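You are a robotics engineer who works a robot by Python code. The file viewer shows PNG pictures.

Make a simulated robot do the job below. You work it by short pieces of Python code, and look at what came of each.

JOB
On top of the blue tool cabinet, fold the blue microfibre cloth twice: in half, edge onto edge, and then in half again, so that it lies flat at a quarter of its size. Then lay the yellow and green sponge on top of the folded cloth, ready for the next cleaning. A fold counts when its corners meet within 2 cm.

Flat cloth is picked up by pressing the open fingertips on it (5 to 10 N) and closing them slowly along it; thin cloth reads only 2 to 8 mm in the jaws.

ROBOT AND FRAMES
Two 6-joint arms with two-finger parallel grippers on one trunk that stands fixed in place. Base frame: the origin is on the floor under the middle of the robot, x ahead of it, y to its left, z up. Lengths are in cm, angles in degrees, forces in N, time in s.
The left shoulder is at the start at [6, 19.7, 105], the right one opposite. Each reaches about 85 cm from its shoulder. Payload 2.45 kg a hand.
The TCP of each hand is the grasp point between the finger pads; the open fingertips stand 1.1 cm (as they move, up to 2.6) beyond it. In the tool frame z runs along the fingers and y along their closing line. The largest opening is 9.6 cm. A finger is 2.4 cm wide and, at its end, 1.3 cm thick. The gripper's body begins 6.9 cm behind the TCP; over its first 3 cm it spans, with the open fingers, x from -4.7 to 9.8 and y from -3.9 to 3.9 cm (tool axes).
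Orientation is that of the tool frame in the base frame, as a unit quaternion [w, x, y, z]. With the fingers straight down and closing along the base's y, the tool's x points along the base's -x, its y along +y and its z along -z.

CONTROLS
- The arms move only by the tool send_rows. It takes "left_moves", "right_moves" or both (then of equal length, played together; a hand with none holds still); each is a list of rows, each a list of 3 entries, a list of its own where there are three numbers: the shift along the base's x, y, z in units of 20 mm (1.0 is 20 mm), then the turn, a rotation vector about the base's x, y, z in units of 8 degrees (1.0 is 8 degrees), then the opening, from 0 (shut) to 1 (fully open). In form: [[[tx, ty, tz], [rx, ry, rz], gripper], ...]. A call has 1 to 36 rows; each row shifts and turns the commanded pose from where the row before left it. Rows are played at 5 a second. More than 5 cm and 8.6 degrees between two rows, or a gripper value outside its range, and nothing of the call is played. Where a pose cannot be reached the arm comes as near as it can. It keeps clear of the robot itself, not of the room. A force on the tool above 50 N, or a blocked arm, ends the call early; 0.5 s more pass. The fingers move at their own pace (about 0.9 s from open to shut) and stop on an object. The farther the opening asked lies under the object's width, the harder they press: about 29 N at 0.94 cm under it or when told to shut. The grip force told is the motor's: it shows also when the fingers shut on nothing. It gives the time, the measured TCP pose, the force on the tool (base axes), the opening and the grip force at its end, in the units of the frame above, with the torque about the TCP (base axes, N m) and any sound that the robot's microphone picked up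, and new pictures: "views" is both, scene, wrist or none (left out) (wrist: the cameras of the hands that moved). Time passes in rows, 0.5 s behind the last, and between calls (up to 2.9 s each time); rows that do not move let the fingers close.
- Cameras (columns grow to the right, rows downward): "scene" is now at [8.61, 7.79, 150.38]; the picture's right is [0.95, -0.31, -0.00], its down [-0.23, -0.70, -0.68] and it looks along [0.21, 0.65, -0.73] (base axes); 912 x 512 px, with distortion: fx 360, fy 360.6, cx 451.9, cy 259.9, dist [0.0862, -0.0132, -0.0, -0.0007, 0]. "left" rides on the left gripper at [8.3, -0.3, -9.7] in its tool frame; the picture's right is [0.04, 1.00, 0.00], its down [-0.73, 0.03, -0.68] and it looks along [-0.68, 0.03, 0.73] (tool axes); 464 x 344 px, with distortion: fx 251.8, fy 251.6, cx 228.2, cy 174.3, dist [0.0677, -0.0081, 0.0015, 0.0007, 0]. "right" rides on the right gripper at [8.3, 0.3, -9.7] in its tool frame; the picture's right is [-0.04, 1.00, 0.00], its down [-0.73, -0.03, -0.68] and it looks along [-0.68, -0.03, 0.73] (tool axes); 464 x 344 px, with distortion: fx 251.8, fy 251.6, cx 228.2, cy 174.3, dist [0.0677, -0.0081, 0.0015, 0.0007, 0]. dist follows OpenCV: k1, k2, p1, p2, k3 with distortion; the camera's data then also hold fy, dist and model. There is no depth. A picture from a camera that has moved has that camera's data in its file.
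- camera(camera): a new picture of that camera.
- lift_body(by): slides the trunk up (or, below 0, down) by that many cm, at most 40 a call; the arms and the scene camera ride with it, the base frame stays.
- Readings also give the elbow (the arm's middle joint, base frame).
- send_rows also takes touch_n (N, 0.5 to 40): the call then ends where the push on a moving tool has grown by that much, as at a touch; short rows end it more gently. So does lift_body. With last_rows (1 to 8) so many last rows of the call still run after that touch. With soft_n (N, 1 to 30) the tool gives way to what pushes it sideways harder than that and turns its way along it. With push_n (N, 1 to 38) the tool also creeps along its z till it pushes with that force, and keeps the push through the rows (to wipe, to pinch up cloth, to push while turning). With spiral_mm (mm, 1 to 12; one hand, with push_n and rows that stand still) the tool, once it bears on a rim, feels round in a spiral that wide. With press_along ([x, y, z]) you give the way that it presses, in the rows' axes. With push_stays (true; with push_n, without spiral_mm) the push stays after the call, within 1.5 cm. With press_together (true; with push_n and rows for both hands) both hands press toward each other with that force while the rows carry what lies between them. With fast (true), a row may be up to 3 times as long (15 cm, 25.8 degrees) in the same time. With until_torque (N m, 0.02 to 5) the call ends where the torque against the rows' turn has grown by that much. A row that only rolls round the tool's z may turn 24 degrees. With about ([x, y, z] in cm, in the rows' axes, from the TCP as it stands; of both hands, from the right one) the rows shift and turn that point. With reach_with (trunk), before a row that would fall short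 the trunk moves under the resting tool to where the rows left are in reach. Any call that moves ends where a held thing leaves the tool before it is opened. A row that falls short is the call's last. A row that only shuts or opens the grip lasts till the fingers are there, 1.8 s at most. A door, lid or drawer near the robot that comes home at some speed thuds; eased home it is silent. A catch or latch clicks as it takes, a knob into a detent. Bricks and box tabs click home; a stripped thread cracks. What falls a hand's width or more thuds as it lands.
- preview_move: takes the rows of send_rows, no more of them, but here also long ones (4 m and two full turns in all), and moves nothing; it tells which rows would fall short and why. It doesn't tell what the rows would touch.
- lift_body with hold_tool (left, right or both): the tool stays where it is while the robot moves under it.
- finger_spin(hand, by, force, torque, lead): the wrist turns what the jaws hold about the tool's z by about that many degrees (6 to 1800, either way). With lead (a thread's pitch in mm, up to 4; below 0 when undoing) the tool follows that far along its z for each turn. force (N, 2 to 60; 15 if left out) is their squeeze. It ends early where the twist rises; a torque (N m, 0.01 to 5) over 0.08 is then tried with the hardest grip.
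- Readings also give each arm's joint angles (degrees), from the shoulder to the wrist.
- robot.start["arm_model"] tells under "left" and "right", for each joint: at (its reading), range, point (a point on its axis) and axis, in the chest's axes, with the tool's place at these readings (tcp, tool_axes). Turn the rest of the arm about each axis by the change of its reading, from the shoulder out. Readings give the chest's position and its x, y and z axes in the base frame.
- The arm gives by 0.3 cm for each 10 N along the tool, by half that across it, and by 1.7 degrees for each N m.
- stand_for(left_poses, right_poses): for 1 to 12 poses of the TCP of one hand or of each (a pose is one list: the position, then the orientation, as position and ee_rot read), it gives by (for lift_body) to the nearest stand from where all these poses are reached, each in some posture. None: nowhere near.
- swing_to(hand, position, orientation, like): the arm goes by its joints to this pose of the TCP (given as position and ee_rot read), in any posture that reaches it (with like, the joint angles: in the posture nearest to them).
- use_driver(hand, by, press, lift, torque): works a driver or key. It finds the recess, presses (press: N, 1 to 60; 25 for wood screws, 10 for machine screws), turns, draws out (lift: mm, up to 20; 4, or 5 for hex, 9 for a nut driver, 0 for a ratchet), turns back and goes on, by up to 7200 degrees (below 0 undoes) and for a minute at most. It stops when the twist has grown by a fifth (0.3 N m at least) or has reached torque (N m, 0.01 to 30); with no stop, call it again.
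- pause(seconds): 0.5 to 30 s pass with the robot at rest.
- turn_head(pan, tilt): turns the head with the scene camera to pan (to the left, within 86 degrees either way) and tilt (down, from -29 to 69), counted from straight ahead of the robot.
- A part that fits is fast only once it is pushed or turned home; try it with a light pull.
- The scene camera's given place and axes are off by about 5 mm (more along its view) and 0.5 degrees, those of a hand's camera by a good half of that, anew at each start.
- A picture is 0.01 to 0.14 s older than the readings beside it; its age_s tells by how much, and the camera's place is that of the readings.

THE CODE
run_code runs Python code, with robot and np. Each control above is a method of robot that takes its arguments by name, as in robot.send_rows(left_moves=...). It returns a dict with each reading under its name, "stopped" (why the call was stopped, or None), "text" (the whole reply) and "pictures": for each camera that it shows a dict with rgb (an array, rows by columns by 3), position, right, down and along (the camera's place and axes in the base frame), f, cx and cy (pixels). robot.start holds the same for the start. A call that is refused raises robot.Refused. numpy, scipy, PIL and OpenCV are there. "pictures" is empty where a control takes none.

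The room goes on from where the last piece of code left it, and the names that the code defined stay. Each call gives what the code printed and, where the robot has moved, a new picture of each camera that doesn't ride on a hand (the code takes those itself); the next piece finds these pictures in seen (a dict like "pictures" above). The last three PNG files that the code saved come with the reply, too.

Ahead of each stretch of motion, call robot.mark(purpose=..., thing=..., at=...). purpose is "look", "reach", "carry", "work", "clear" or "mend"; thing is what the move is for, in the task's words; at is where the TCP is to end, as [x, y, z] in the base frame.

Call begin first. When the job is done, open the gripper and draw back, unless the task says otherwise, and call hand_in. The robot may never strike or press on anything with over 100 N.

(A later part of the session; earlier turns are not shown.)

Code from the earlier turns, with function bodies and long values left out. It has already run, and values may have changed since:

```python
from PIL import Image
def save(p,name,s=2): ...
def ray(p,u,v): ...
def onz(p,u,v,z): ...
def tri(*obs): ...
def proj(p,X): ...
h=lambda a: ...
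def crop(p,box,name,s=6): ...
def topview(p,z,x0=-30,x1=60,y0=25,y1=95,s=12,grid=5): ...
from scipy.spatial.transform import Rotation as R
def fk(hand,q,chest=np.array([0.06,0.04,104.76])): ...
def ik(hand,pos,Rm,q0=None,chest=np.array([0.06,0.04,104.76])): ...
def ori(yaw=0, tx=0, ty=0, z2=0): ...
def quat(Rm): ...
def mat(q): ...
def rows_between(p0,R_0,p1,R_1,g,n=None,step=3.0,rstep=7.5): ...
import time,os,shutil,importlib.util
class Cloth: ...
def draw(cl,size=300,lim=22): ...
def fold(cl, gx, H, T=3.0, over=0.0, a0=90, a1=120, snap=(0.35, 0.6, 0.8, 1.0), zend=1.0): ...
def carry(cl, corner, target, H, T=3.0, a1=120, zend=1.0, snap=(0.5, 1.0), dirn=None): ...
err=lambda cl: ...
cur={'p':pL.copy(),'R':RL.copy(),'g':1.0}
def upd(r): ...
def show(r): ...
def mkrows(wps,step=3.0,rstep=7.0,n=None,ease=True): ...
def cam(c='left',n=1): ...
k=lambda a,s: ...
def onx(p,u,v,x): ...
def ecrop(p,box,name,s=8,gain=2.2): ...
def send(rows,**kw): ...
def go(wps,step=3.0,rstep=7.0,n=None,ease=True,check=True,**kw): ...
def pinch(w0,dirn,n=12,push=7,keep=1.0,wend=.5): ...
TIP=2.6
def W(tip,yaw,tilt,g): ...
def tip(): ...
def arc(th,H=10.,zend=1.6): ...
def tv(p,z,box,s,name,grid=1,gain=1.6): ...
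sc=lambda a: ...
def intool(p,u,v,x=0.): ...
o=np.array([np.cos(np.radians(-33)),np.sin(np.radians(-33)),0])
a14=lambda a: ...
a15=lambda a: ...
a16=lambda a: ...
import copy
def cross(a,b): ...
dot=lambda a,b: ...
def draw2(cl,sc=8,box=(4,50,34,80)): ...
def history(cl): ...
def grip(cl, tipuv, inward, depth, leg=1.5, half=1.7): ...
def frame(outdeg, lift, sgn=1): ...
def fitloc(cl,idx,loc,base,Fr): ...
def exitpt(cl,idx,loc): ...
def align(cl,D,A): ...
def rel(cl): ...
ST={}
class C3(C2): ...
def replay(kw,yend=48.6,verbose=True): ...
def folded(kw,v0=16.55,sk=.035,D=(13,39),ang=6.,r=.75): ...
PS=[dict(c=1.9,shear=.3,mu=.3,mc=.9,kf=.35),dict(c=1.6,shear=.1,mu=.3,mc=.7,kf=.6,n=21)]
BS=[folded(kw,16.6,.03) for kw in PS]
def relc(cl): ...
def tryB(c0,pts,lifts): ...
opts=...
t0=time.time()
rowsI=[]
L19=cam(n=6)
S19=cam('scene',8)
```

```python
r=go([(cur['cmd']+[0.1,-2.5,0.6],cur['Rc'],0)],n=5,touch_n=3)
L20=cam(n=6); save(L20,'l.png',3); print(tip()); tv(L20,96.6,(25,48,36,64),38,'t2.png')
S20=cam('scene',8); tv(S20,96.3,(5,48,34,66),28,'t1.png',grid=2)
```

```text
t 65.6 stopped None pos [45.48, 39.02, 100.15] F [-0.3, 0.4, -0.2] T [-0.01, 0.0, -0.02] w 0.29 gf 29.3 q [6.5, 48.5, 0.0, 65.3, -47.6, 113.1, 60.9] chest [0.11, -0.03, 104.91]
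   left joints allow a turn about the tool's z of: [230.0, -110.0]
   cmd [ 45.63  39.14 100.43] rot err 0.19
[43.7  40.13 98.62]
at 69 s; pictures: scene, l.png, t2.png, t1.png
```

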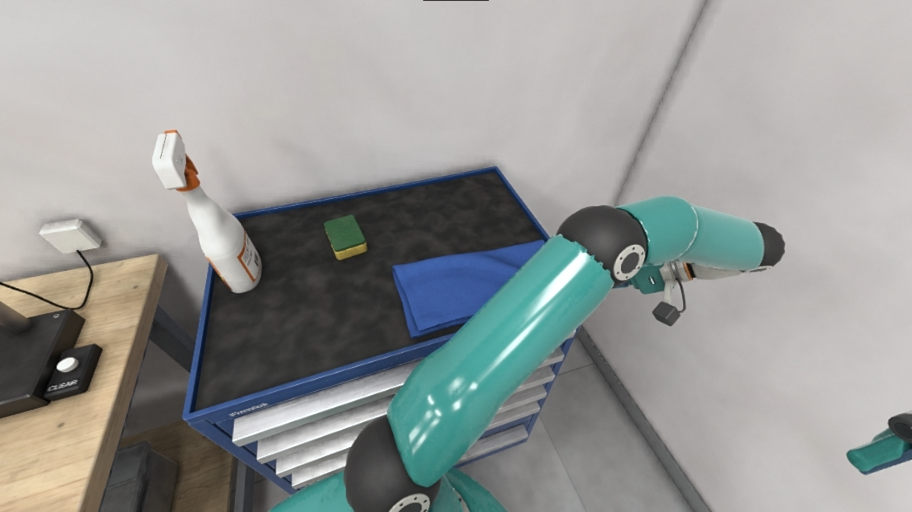

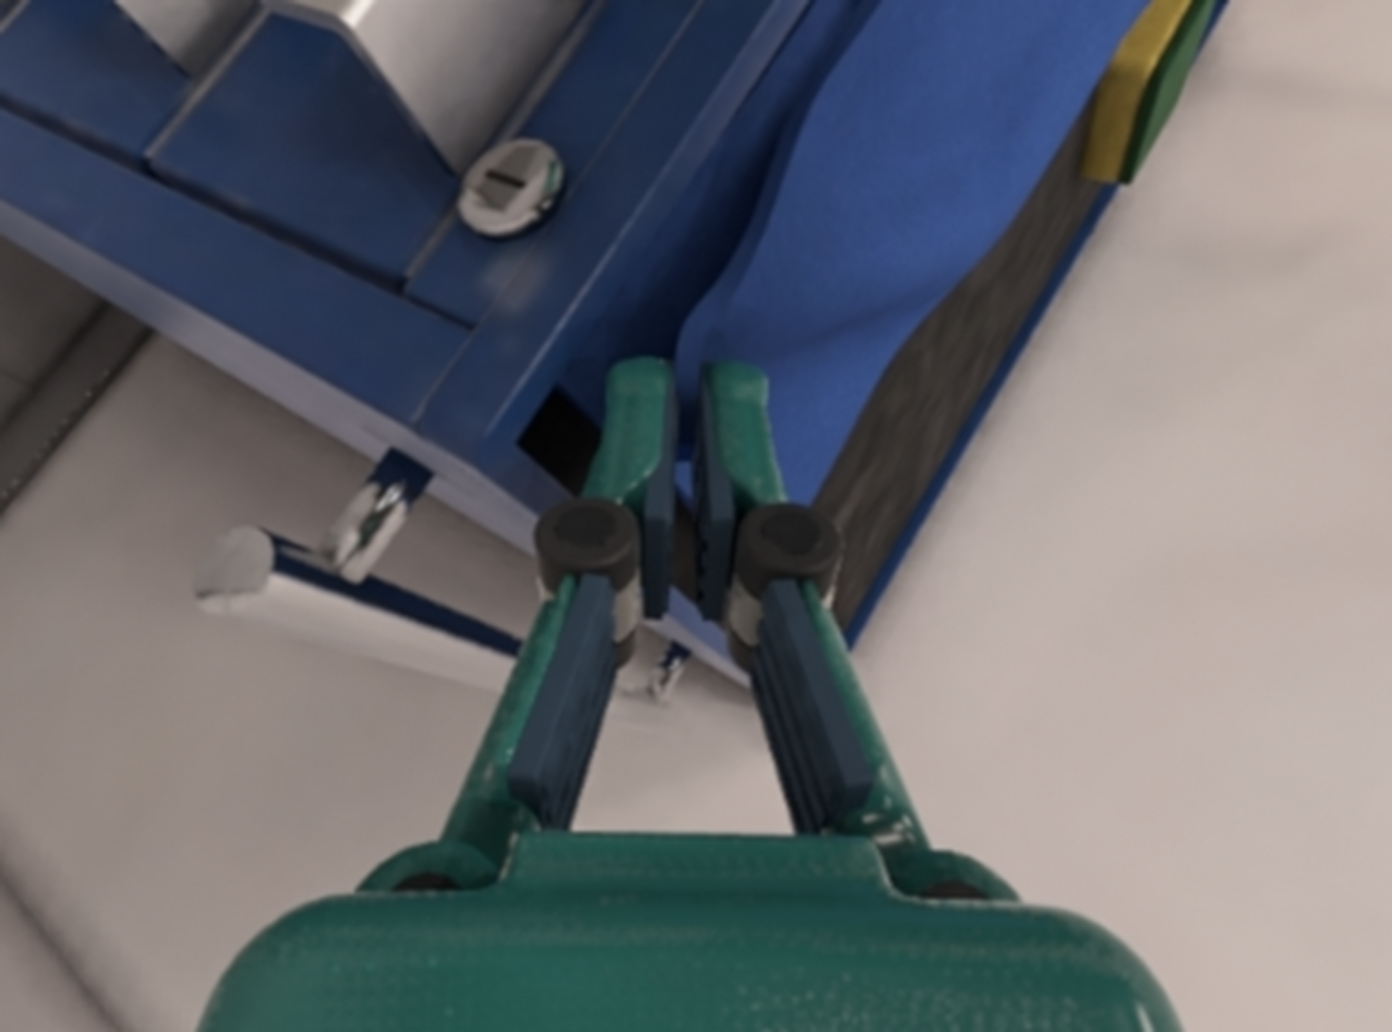

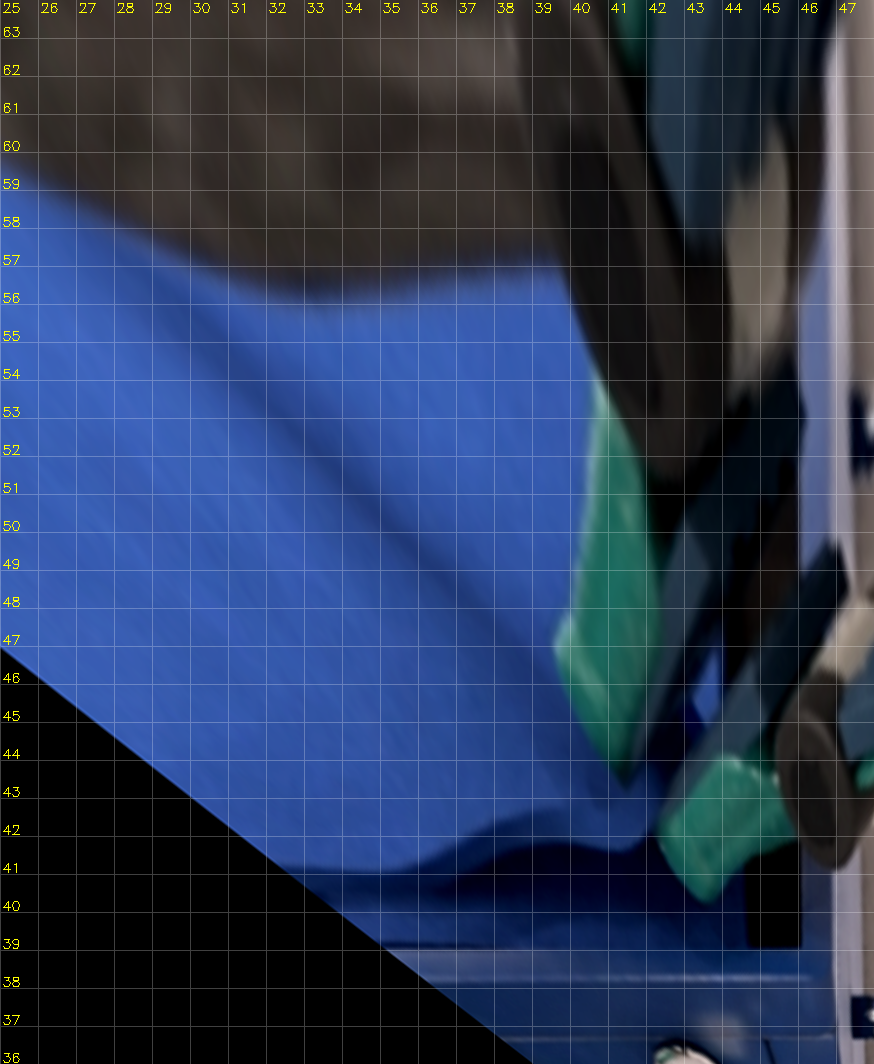

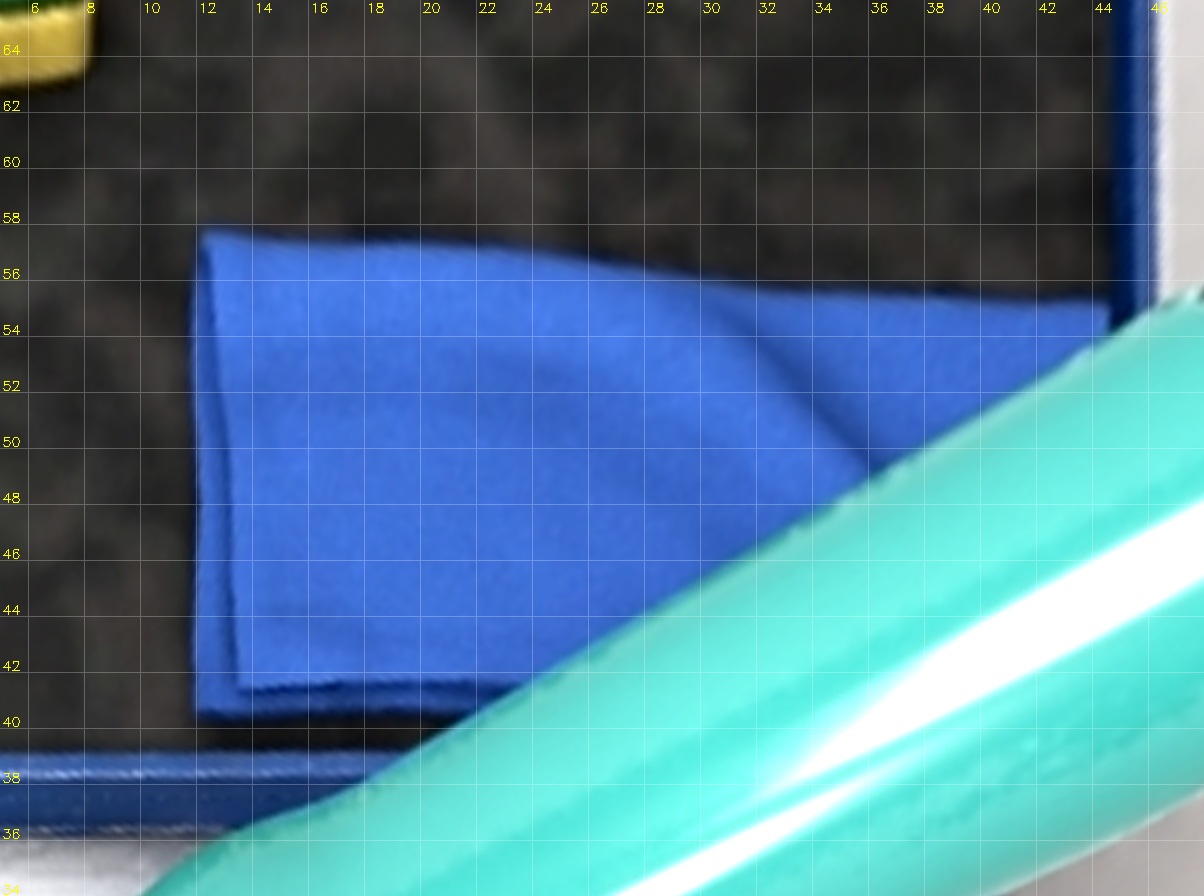

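```python
r=go([(cur['cmd']+[-0.1,-1.7,0.1],cur['Rc'],0)],n=4,touch_n=3)
L21=cam(n=6); save(L21,'l.png',3); print(tip()); tv(L21,96.6,(25,48,36,64),38,'t2.png',gain=2.2)
S21=cam('scene',8); tv(S21,96.3,(5,48,34,66),28,'t1.png',grid=2)
```

```text
t 72.8 stopped None pos [45.49, 37.35, 100.34] F [0.2, 0.5, -0.4] T [0.01, -0.02, 0.02] w 0.29 gf 29.1 q [4.9, 48.5, 0.0, 66.2, -46.3, 113.7, 62.7] chest [0.1, -0.03, 104.91]
   left joints allow a turn about the tool's z of: [230.0, -110.0]
   cmd [ 45.53  37.44 100.53] rot err 0.19
[43.71 38.46 98.81]
at 76 s; pictures: scene, l.png, t2.png, t1.png
```

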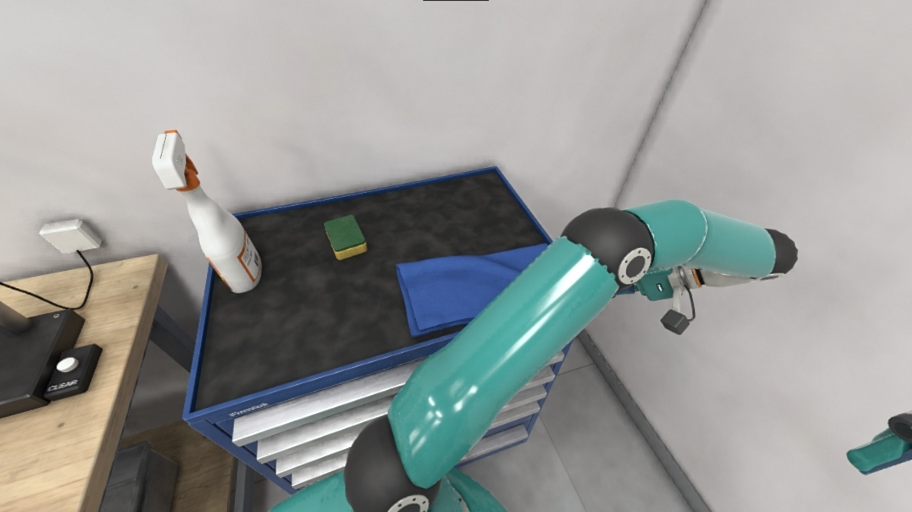

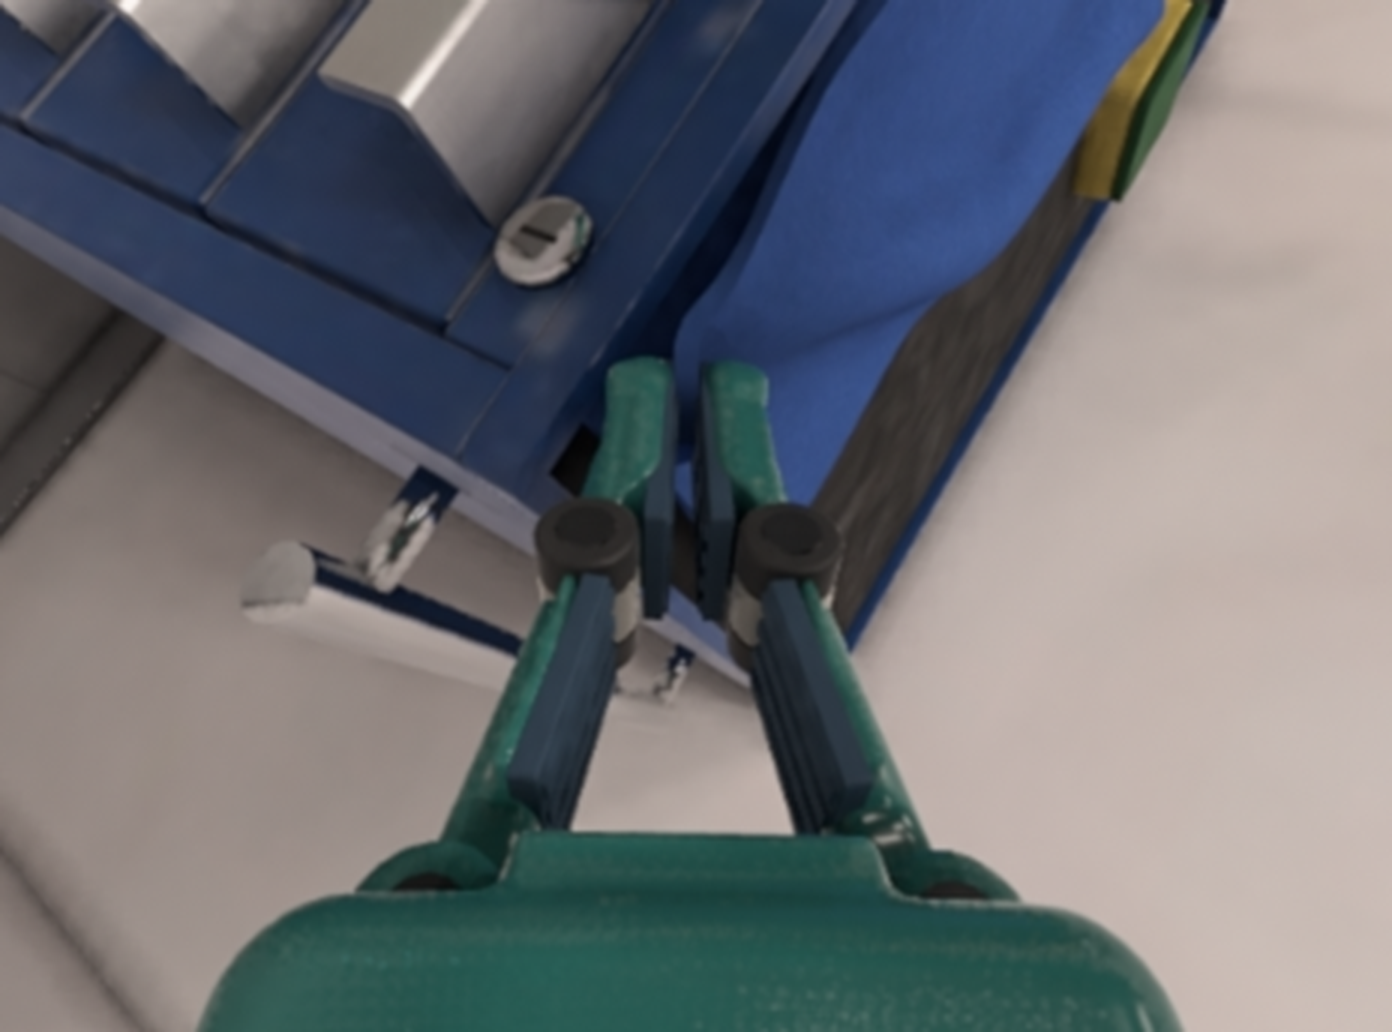

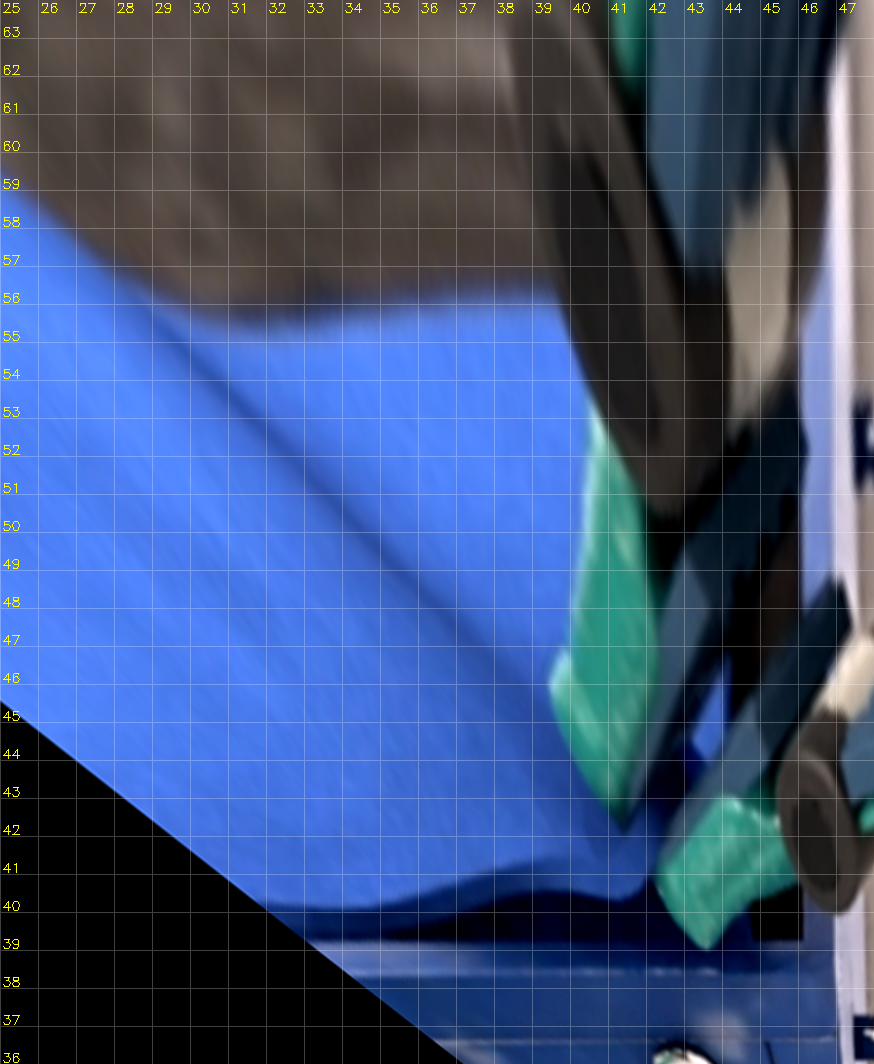

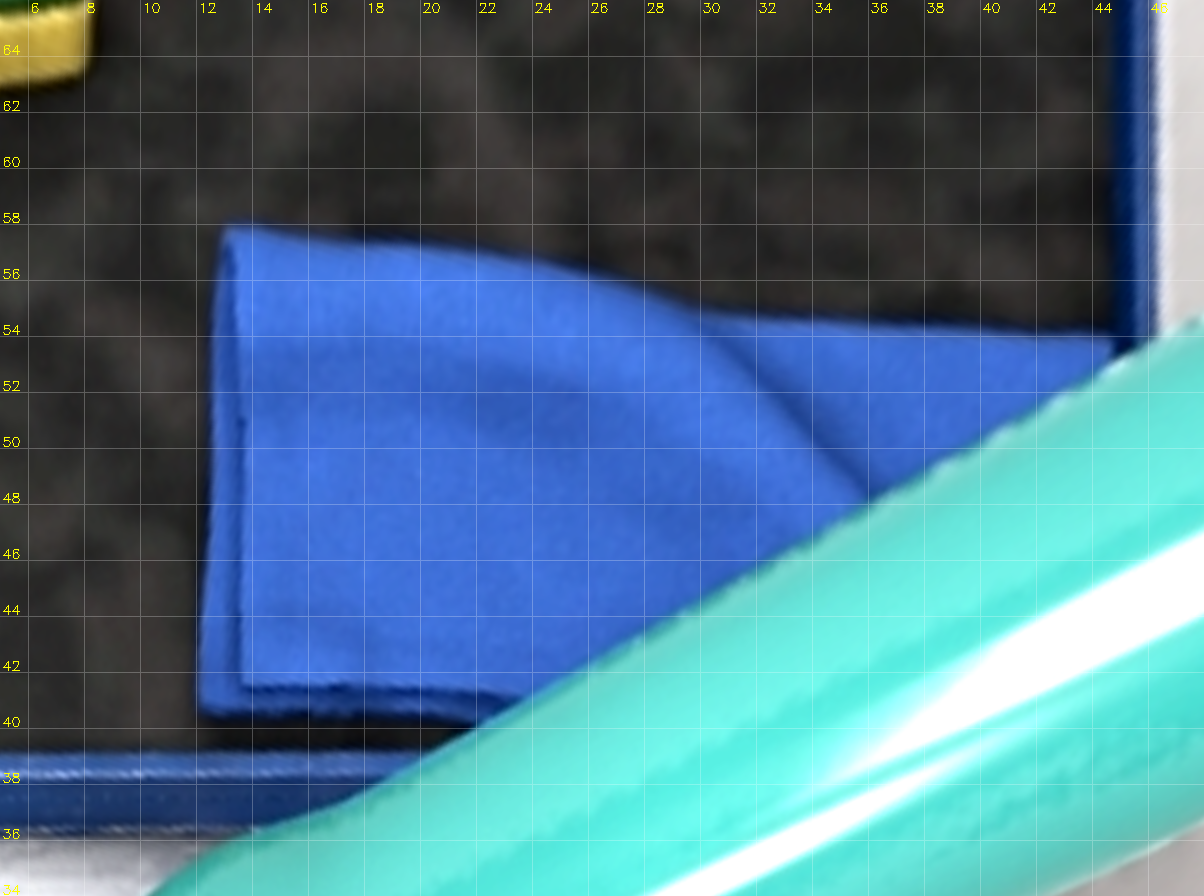

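```python
robot.mark(purpose='clear',thing='right corner of the blue microfibre cloth',at=[45.5,38,107])
Rm=cur['Rc']; t0=cur['cmd']+TIP*Rm[:,2]
r=go([(cur['cmd']+Rm[:,1]*.9,Rm,2.2/9.6)],n=3,ease=False,check=False)
r=go([W(t0+Rm[:,1]*.9+o*1.8+[0,0,.8],58,46,2.6/9.6),W(t0+[1.5,0,6],66,25,4/9.6)],step=1.6)
L22=cam(n=6); save(L22,'l.png',3); print(tip()); tv(L22,96.6,(20,48,36,64),36,'t2.png',gain=2.0)
S22=cam('scene',8); tv(S22,96.3,(5,48,34,66),28,'t1.png',grid=2)
```

```text
t 76.9 stopped None pos [45.04, 37.6, 101.0] F [0.1, 0.9, 0.1] T [0.02, -0.01, 0.01] w 2.15 gf 0.0 q [5.0, 47.0, 0.0, 67.5, -46.4, 113.8, 62.5] chest [0.11, -0.03, 104.91]
   left joints allow a turn about the tool's z of: [230.0, -110.0]
   cmd [ 45.09  37.72 101.26] rot err 0.17
t 78.8 stopped None pos [46.24, 38.05, 107.01] F [-0.3, 0.2, 0.6] T [-0.01, -0.01, -0.01] w 3.95 gf 0.0 q [7.0, 30.8, 0.0, 68.2, -32.0, 101.1, 62.7] chest [0.1, -0.03, 104.91]
   left joints allow a turn about the tool's z of: [230.0, -110.0]
   cmd [ 46.25  38.1  107.36] rot err 0.38
[ 45.25  38.51 104.65]
at 79 s; pictures: scene, l.png, t2.png, t1.png
```

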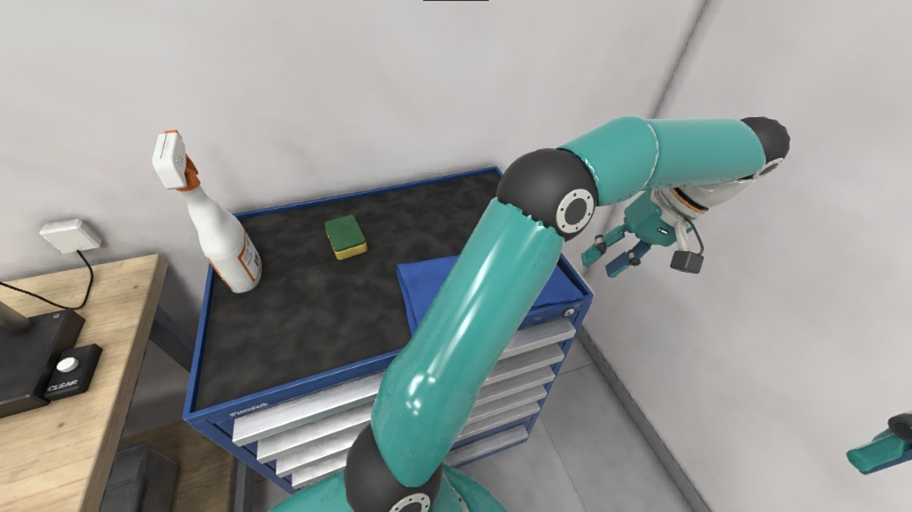

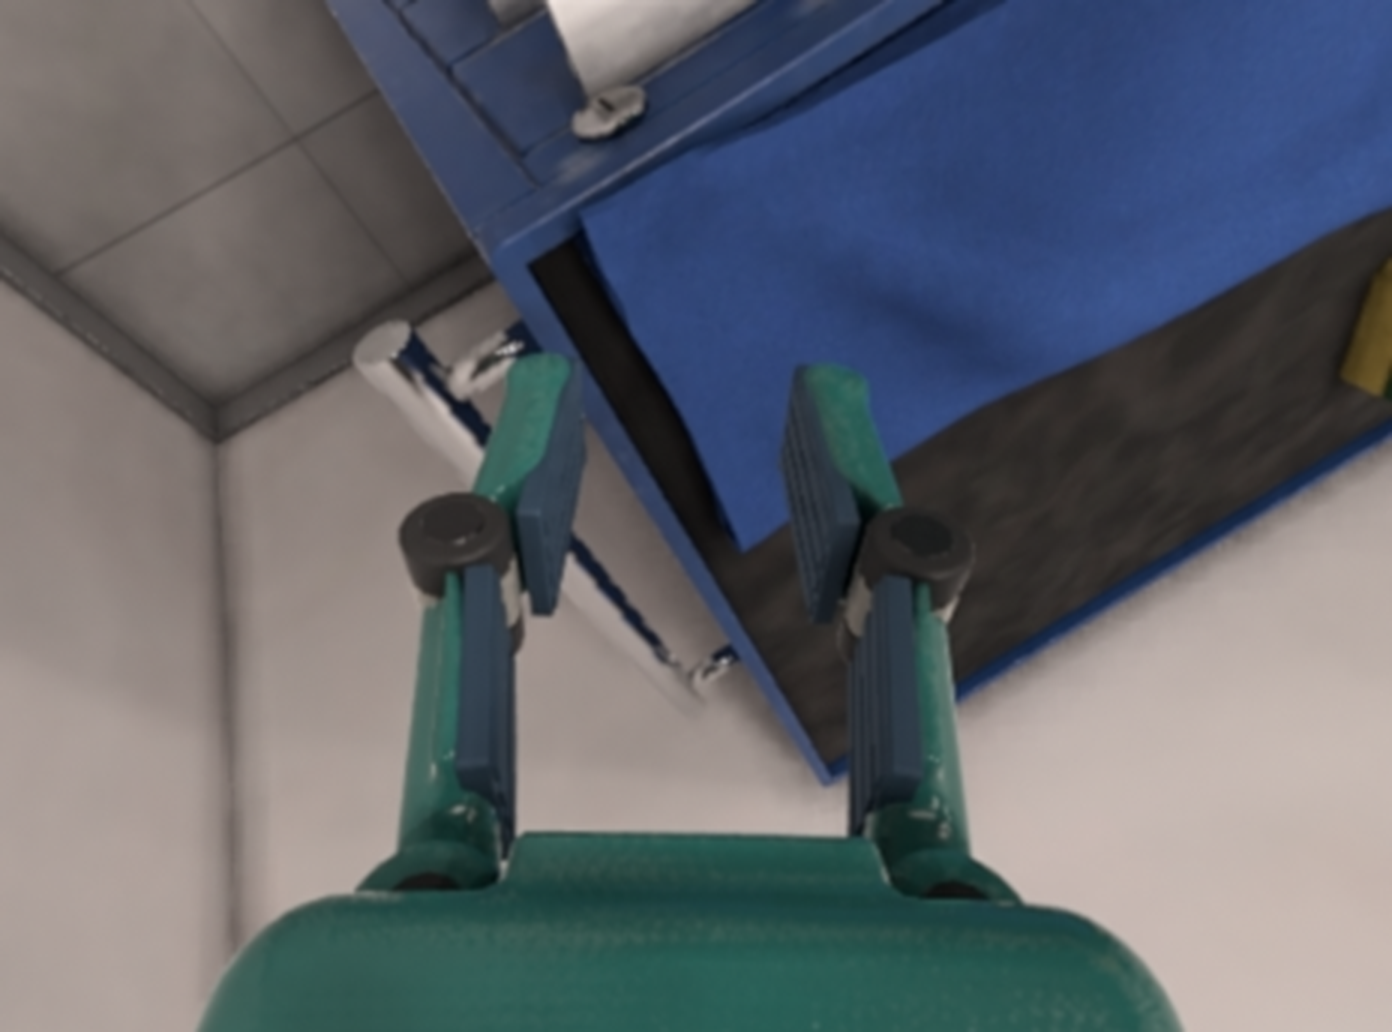

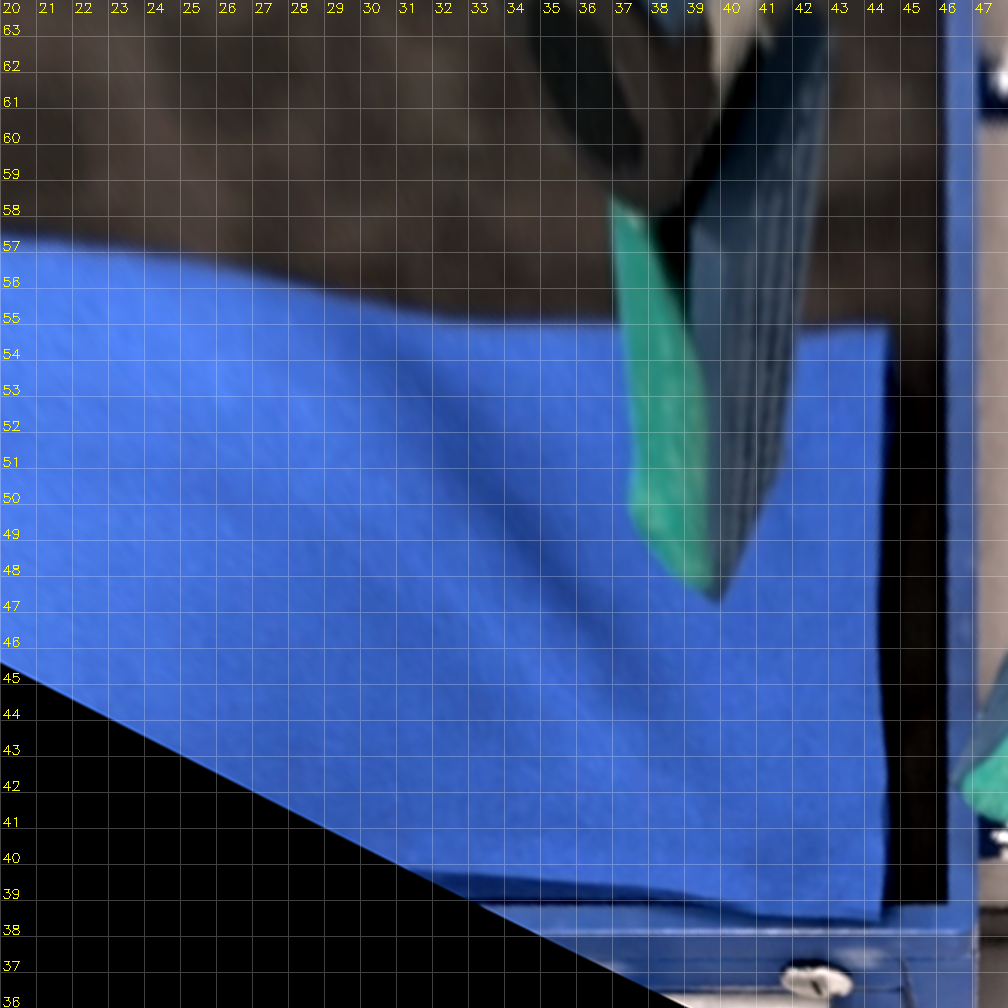

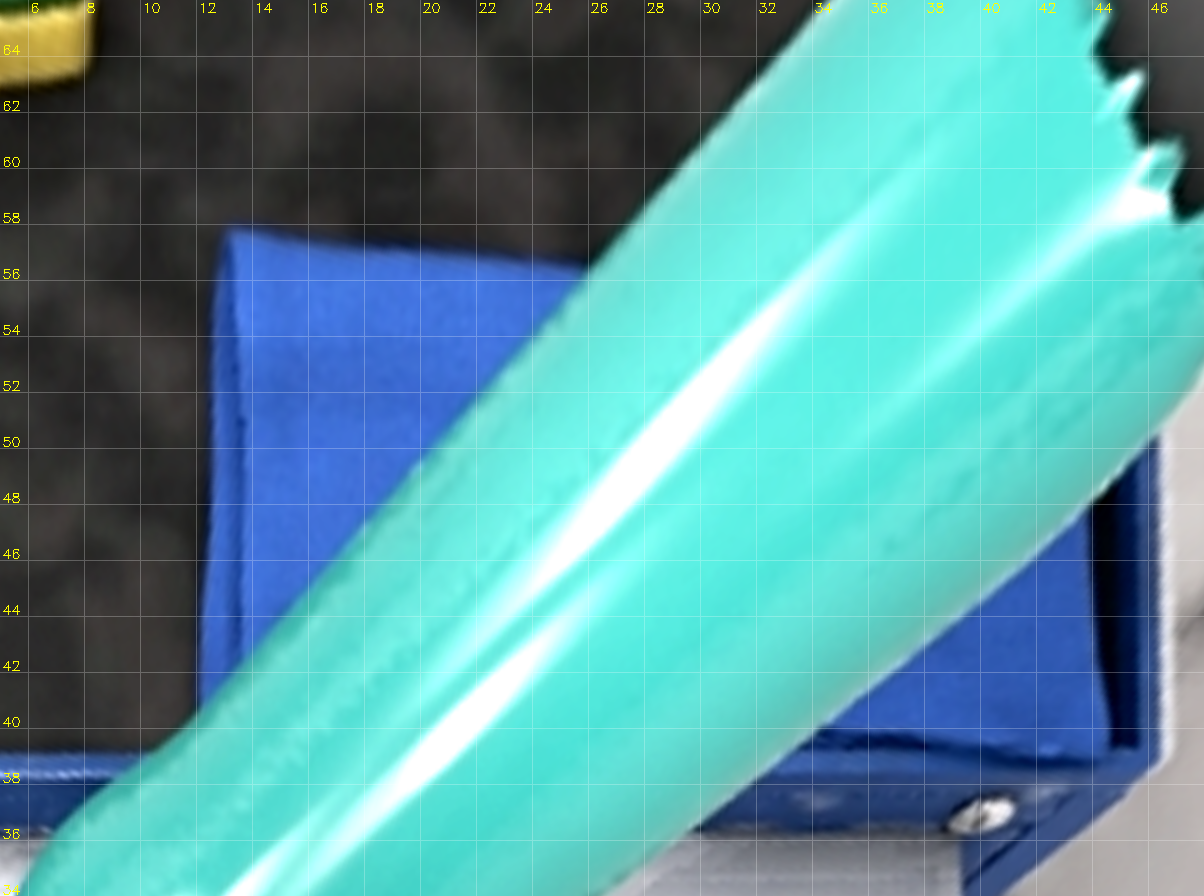

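```python
def tuck(cl,edgept,inward,span=4.8,tail=1.2,half=1.5,T=.5):
    # kinematic pinch of all layers; edgept: point of the outer edge, inward: unit direction into the cloth
    e=np.r_[inward,0.]; e/=np.linalg.norm(e); b=np.array([-e[1],e[0],0]); q=cl.x-np.r_[edgept,0]
    a=q@e; lat=q@b; idx=np.where((a<=span+tail+.45)&(a>-2)&(abs(lat)<=half))[0]; a,lat=a[idx],lat[idx]; z0=cl.x[idx,2].copy(); z1=np.minimum(z0,cl.th)
    base=np.r_[edgept,0]+e*(span+tail); sL=span+tail-a; L_=span/2
    def fn(u):
        ph=np.radians(80)*u; s1=np.clip(sL,0,L_); s2=np.clip(sL-L_,0,L_); s3=np.maximum(sL-span,0)+np.minimum(sL,0)
        hx=(s1+s2)*np.cos(ph)+s3; hz=(s1-s2)*np.sin(ph); zz=z0+(z1-z0)*min(1,u*3)
        sg=np.where((sL>0)&(sL<L_*.8),-1,np.where((sL>L_*1.2)&(sL<span),1,0))*np.sin(ph)*.5
        return base-np.outer(hx+sg*zz,e)+np.outer(lat,b)+np.outer(hz+zz*(1-abs(sg)),[0,0,1])
    cl.run(T,idx,fn); base=base-e*.4
    keep=(sL>-.2)&(sL<span+.2); idx=idx[keep]
    return idx,cl.x[idx]-base,base
def rep2(cl):
    c=cl.corners(); n=cl.n; jq=n//2; Q=cl.x[cl.I[0,jq]]; Q2=cl.x[cl.I[-1,jq]]; P_=np.array([c[k_][:2] for k_ in 'ABCD'])
    sprd=max(np.linalg.norm(a-b) for a in P_ for b in P_)
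    return 'A %s B-A %s C-A %s D-A %s Q-Q2 %s spread %.1f zmax %.1f'%(c['A'][:2],*[(c[k_]-c['A'])[:2].round(1) for k_ in 'BCD'],(Q-Q2)[:2].round(1),sprd,cl.x[:,2].max())
Ry=lambda a,yaw=0:(R.from_euler('z',yaw,degrees=True)*R.from_euler('y',a,degrees=True)).as_matrix()
BOX=(8,54,33,63)
def mid(c0,yoff,H,over=0.,tilt=45,xa=0.,span=4.8,zend=2.2):
    cl=copy.deepcopy(c0); y=39+yoff; idx,loc,b=tuck(cl,[13,y],[1,0],span); ims=[]
    xe=45.5-(span+1.2)+.4+over; xm=29.25+xa
    cl.path(idx,loc,[b,[(b[0]+xm)/2-.5,y,H*.6],[xm,y,H]],[Ry(0),Ry(0),Ry(tilt*.2)]); ims.append(draw2(cl,8,BOX))
    cl.path(idx,loc,[[xm,y,H],[(xm+xe)/2+.5,y,(H+zend)/2+.5],[xe,y,zend]],[Ry(tilt*.2),Ry(tilt*.7),Ry(tilt)]); ims.append(draw2(cl,8,BOX))
    cl.run(.9); ims.append(draw2(cl,8,BOX)); return cl,ims
PS=[dict(c=1.9,shear=.3,mu=.3,mc=.9,kf=.3),dict(c=1.5,shear=.15,mu=.3,mc=.8,kf=.4)]
BS=[folded(kw,16.5,.01,ang=0) for kw in PS]
t0=time.time(); rowsI=[]
for c0 in BS:
    print(relc(c0))
    for yo,H in ((7.5,10),(5.5,10),(7.5,6)):
        cl,ims=mid(c0,yo,H); rowsI.append(np.hstack(ims)); print('  ',yo,H,rep2(cl),round(time.time()-t0))
Image.fromarray(np.vstack(rowsI)).save('sim.png')
```

```text
A [45.5 39. ] C-D [0.3 0.5] B-A [0.3 1.2]
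   7.5 10 A [46.2 38.8] B-A [0.9 1.2] C-A [-4.3  1.6] D-A [-5.7  1. ] Q-Q2 [-1.  -0.4] spread 6.6 zmax 5.2 12
   5.5 10 A [46.6 39.2] B-A [0.8 1.3] C-A [0.4 0.9] D-A [-1.3  0.2] Q-Q2 [-2.2 -1.8] spread 2.4 zmax 5.9 26
   7.5 6 A [48.6 38.7] B-A [1.  1.3] C-A [-6.7  1.6] D-A [-7.9  0.9] Q-Q2 [-3.5 -0.4] spread 8.9 zmax 5.2 36
A [45.5 39. ] C-D [0.3 0.5] B-A [0.3 1.2]
   7.5 10 A [46.  38.9] B-A [0.8 1.1] C-A [-6.9  0.6] D-A [-9.3  0.9] Q-Q2 [-8.8 -0.5] spread 10.1 zmax 4.5 49
   5.5 10 A [46.3 39.2] B-A [0.8 1.3] C-A [-3.6 -0.7] D-A [-4.7 -0.9] Q-Q2 [-12.9  -5.2] spread 5.9 zmax 3.7 62
   7.5 6 A [48.6 38.9] B-A [1.  1.3] C-A [-9.6  0.6] D-A [-11.9   0.8] Q-Q2 [-11.5  -0.6] spread 12.9 zmax 4.5 73
at 79 s; pictures: sim.png
```

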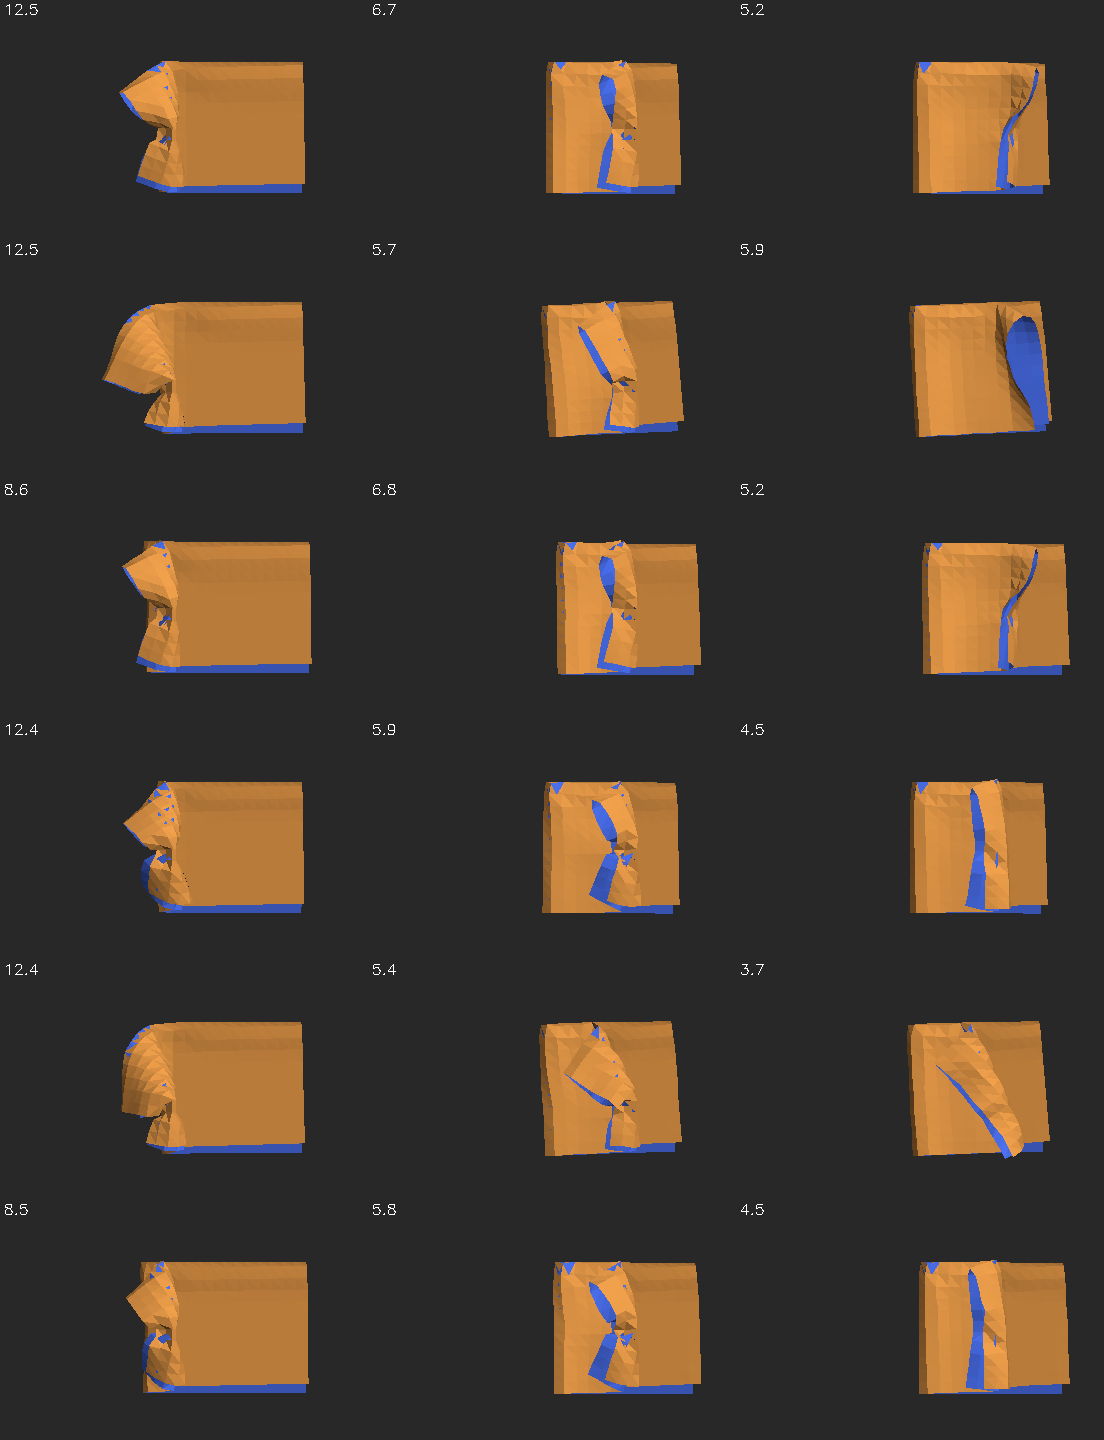

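```python
t0=time.time()
for kw in (dict(c=1.9,shear=.3,kf=.2),dict(c=1.9,shear=.3,kf=.45),dict(c=1.5,shear=.15,kf=.4),dict(c=1.5,shear=.15,kf=.8)):
    cl=C3(n=15,Wd=20.7,org=(0,0),mu=.8,mc=.8,**kw); dgl=np.array([1,1])/2**.5
    idx,loc,b=tuck(cl,[0,0],dgl,3.6,1.0,half=1.5); ax=np.array([-1,1,0])/2**.5; Rr=lambda a:R.from_rotvec(ax*a,degrees=True).as_matrix()
    e=np.r_[dgl,0]; cl.path(idx,loc,[b,b+e*8+[0,0,7],b+e*16+[0,0,1.9]],[Rr(0),Rr(15),Rr(55)]); cl.run(1.0)
    d_=cl.x[[cl.I[i,i] for i in range(5)]]; print(kw,np.c_[d_@e-(b@e+16),d_[:,2]].round(1).tolist(),round(time.time()-t0))
rowsI=[]
def mid(c0,yoff,H,over=0.,tilt=45,xa=0.,span=4.8,tail=1.2,zend=2.2):
    cl=copy.deepcopy(c0); y=39+yoff; idx,loc,b=tuck(cl,[13,y],[1,0],span,tail); ims=[]
    xe=45.5-(span+tail)+.4+over; xm=29.25+xa
    cl.path(idx,loc,[b,[(b[0]+xm)/2-.5,y,H*.6],[xm,y,H]],[Ry(0),Ry(0),Ry(tilt*.2)]); ims.append(draw2(cl,8,BOX))
    cl.path(idx,loc,[[xm,y,H],[(xm+xe)/2+.5,y,(H+zend)/2+.5],[xe,y,zend]],[Ry(tilt*.2),Ry(tilt*.7),Ry(tilt)]); ims.append(draw2(cl,8,BOX))
    cl.run(.9); ims.append(draw2(cl,8,BOX)); return cl,ims
for c0 in BS:
    for yo,H,sp_,tl in ((7.5,11.5,3.2,1.0),(8.5,11.5,3.2,1.0),(7.5,11.5,3.2,0.2)):
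        cl,ims=mid(c0,yo,H,span=sp_,tail=tl,tilt=55); rowsI.append(np.hstack(ims)); print('  ',yo,H,sp_,tl,rep2(cl),round(time.time()-t0))
Image.fromarray(np.vstack(rowsI)).save('sim.png')
```

```text
{'c': 1.9, 'shear': 0.3, 'kf': 0.2} [[3.7, 0.5], [1.6, 0.4], [-0.5, 0.4], [-2.6, 0.8], [-4.4, 1.8]] 5
{'c': 1.9, 'shear': 0.3, 'kf': 0.45} [[3.0, 0.5], [1.0, 0.4], [-1.1, 0.5], [-3.1, 1.2], [-5.0, 2.2]] 10
{'c': 1.5, 'shear': 0.15, 'kf': 0.4} [[4.8, 0.4], [2.7, 0.4], [0.6, 0.4], [-1.5, 0.4], [-3.5, 0.9]] 15
{'c': 1.5, 'shear': 0.15, 'kf': 0.8} [[4.8, 0.4], [2.7, 0.5], [0.6, 0.5], [-1.5, 0.4], [-3.5, 1.0]] 21
   7.5 11.5 3.2 1.0 A [46.7 38.9] B-A [0.8 1.2] C-A [0.2 1. ] D-A [-1.4  0.1] Q-Q2 [-1.1 -0.8] spread 2.5 zmax 3.5 34
   8.5 11.5 3.2 1.0 A [46.6 38.8] B-A [0.8 1.2] C-A [0.2 1. ] D-A [-1.3  0.2] Q-Q2 [-1.1 -0.6] spread 2.3 zmax 3.5 48
   7.5 11.5 3.2 0.2 A [46.1 38.9] B-A [0.9 1.3] C-A [-0.3  1.2] D-A [-1.1  0.3] Q-Q2 [-0.8 -0.8] spread 2.2 zmax 3.6 62
   7.5 11.5 3.2 1.0 A [46.3 39. ] B-A [0.9 1.1] C-A [0.2 0.9] D-A [-6.8  0.7] Q-Q2 [-0.7 -0.8] spread 7.7 zmax 4.1 76
   8.5 11.5 3.2 1.0 A [46.2 38.9] B-A [1.1 1.3] C-A [-6.2  0.7] D-A [-6.8  0.3] Q-Q2 [-5.5 -0.9] spread 8.0 zmax 5.2 90
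   7.5 11.5 3.2 0.2 A [47.7 39. ] B-A [1.3 1.3] C-A [-2.3  1.1] D-A [-2.7  0.3] Q-Q2 [-2.8 -0.4] spread 4.1 zmax 3.0 104
at 79 s; pictures: sim.png
```

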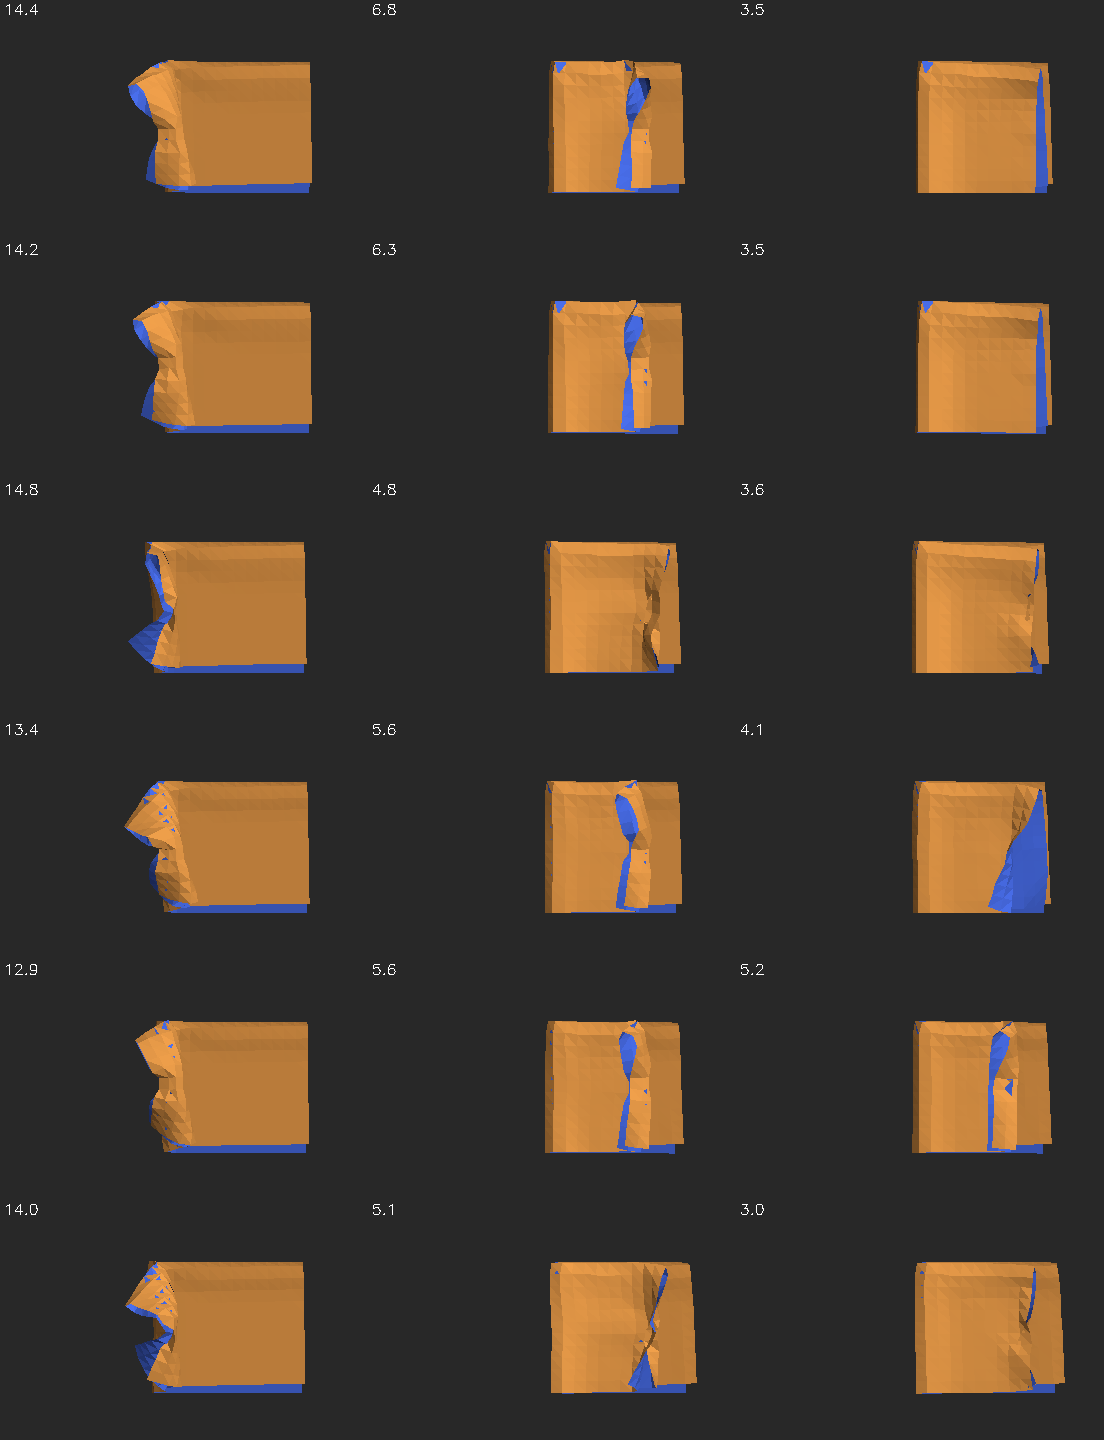

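```python
def mid2(c0,H,xa,over=0.,sag=0.,yoff=7.5,tilt=55,span=3.2,tail=1.0,zend=2.3):
    cl=copy.deepcopy(c0); y=39+yoff; idx,loc,b=tuck(cl,[13,y],[1,0],span,tail); ims=[]
    xe=45.5-(span+tail)+.4+over; xm=29.25+xa
    cl.path(idx,loc,[b,[(b[0]+xm)/2-.3,y,H*.55],[xm,y,H]],[Ry(0),Ry(0),Ry(tilt*.2)]); a1=cl.corners()['A'][0]
    cl.path(idx,loc,[[xm,y,H],[(xm+xe)/2-sag,y,(H+zend)/2-sag],[xe,y,zend]],[Ry(tilt*.2),Ry(tilt*.7),Ry(tilt)]); ims.append(draw2(cl,8,BOX))
    cl.run(.9); ims.append(draw2(cl,8,BOX)); return cl,ims,a1
BS=[folded(kw,16.5,.02,ang=0) for kw in PS]
t0=time.time(); rowsI=[]
for c0 in BS:
    print(relc(c0)); ims=[]
    for H,xa,sag in ((12.5,1.,0),(13.5,1.5,0),(14.5,2.,0),(13.5,3.,-.8)):
        cl,im,a1=mid2(c0,H,xa,sag=sag); ims.append(np.vstack(im)); print('  ',H,xa,sag,'A@apex',a1,rep2(cl),round(time.time()-t0))
    rowsI.append(np.hstack(ims))
Image.fromarray(np.vstack(rowsI)).save('sim.png')
```

```text
A [45.5 39. ] C-D [0.6 0.5] B-A [0.6 1.8]
   12.5 1.0 0 A@apex 46.5 A [46.7 39. ] B-A [1.3 2. ] C-A [-0.1  0.9] D-A [-1.5  0.1] Q-Q2 [-1.2 -0.8] spread 3.4 zmax 3.4 13
   13.5 1.5 0 A@apex 46.5 A [46.5 39. ] B-A [1.2 1.9] C-A [0.3 0.9] D-A [-1.2  0. ] Q-Q2 [-0.8 -0.9] spread 3.1 zmax 3.5 27
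   14.5 2.0 0 A@apex 46.5 A [46.5 39. ] B-A [1.1 1.8] C-A [0.7 1. ] D-A [-0.7  0.1] Q-Q2 [-0.4 -0.7] spread 2.5 zmax 3.5 42
   13.5 3.0 -0.8 A@apex 46.5 A [46.6 39.1] B-A [1.1 1.8] C-A [0.7 0.8] D-A [-0.5 -0.1] Q-Q2 [-0.  -0.8] spread 2.5 zmax 3.3 55
A [45.5 39. ] C-D [0.6 0.5] B-A [0.6 1.8]
   12.5 1.0 0 A@apex 46.3 A [46.4 39.1] B-A [1.4 2. ] C-A [-6.9  1.5] D-A [-8.4  1.3] Q-Q2 [-2.4 -0.7] spread 9.8 zmax 4.7 70
   13.5 1.5 0 A@apex 46.3 A [46.3 39. ] B-A [1.  1.9] C-A [-7.   1.3] D-A [-8.7  1.3] Q-Q2 [-3.8 -0.6] spread 9.7 zmax 5.1 84
   14.5 2.0 0 A@apex 46.3 A [46.3 39. ] B-A [1.  1.8] C-A [-6.9  1.2] D-A [-8.7  1.2] Q-Q2 [-4.3 -0.4] spread 9.7 zmax 5.0 98
   13.5 3.0 -0.8 A@apex 46.3 A [46.3 39.1] B-A [1.2 1.8] C-A [-6.9  1.5] D-A [-8.5  1.4] Q-Q2 [-2.7 -0.5] spread 9.7 zmax 4.8 113
at 79 s; pictures: sim.png
```

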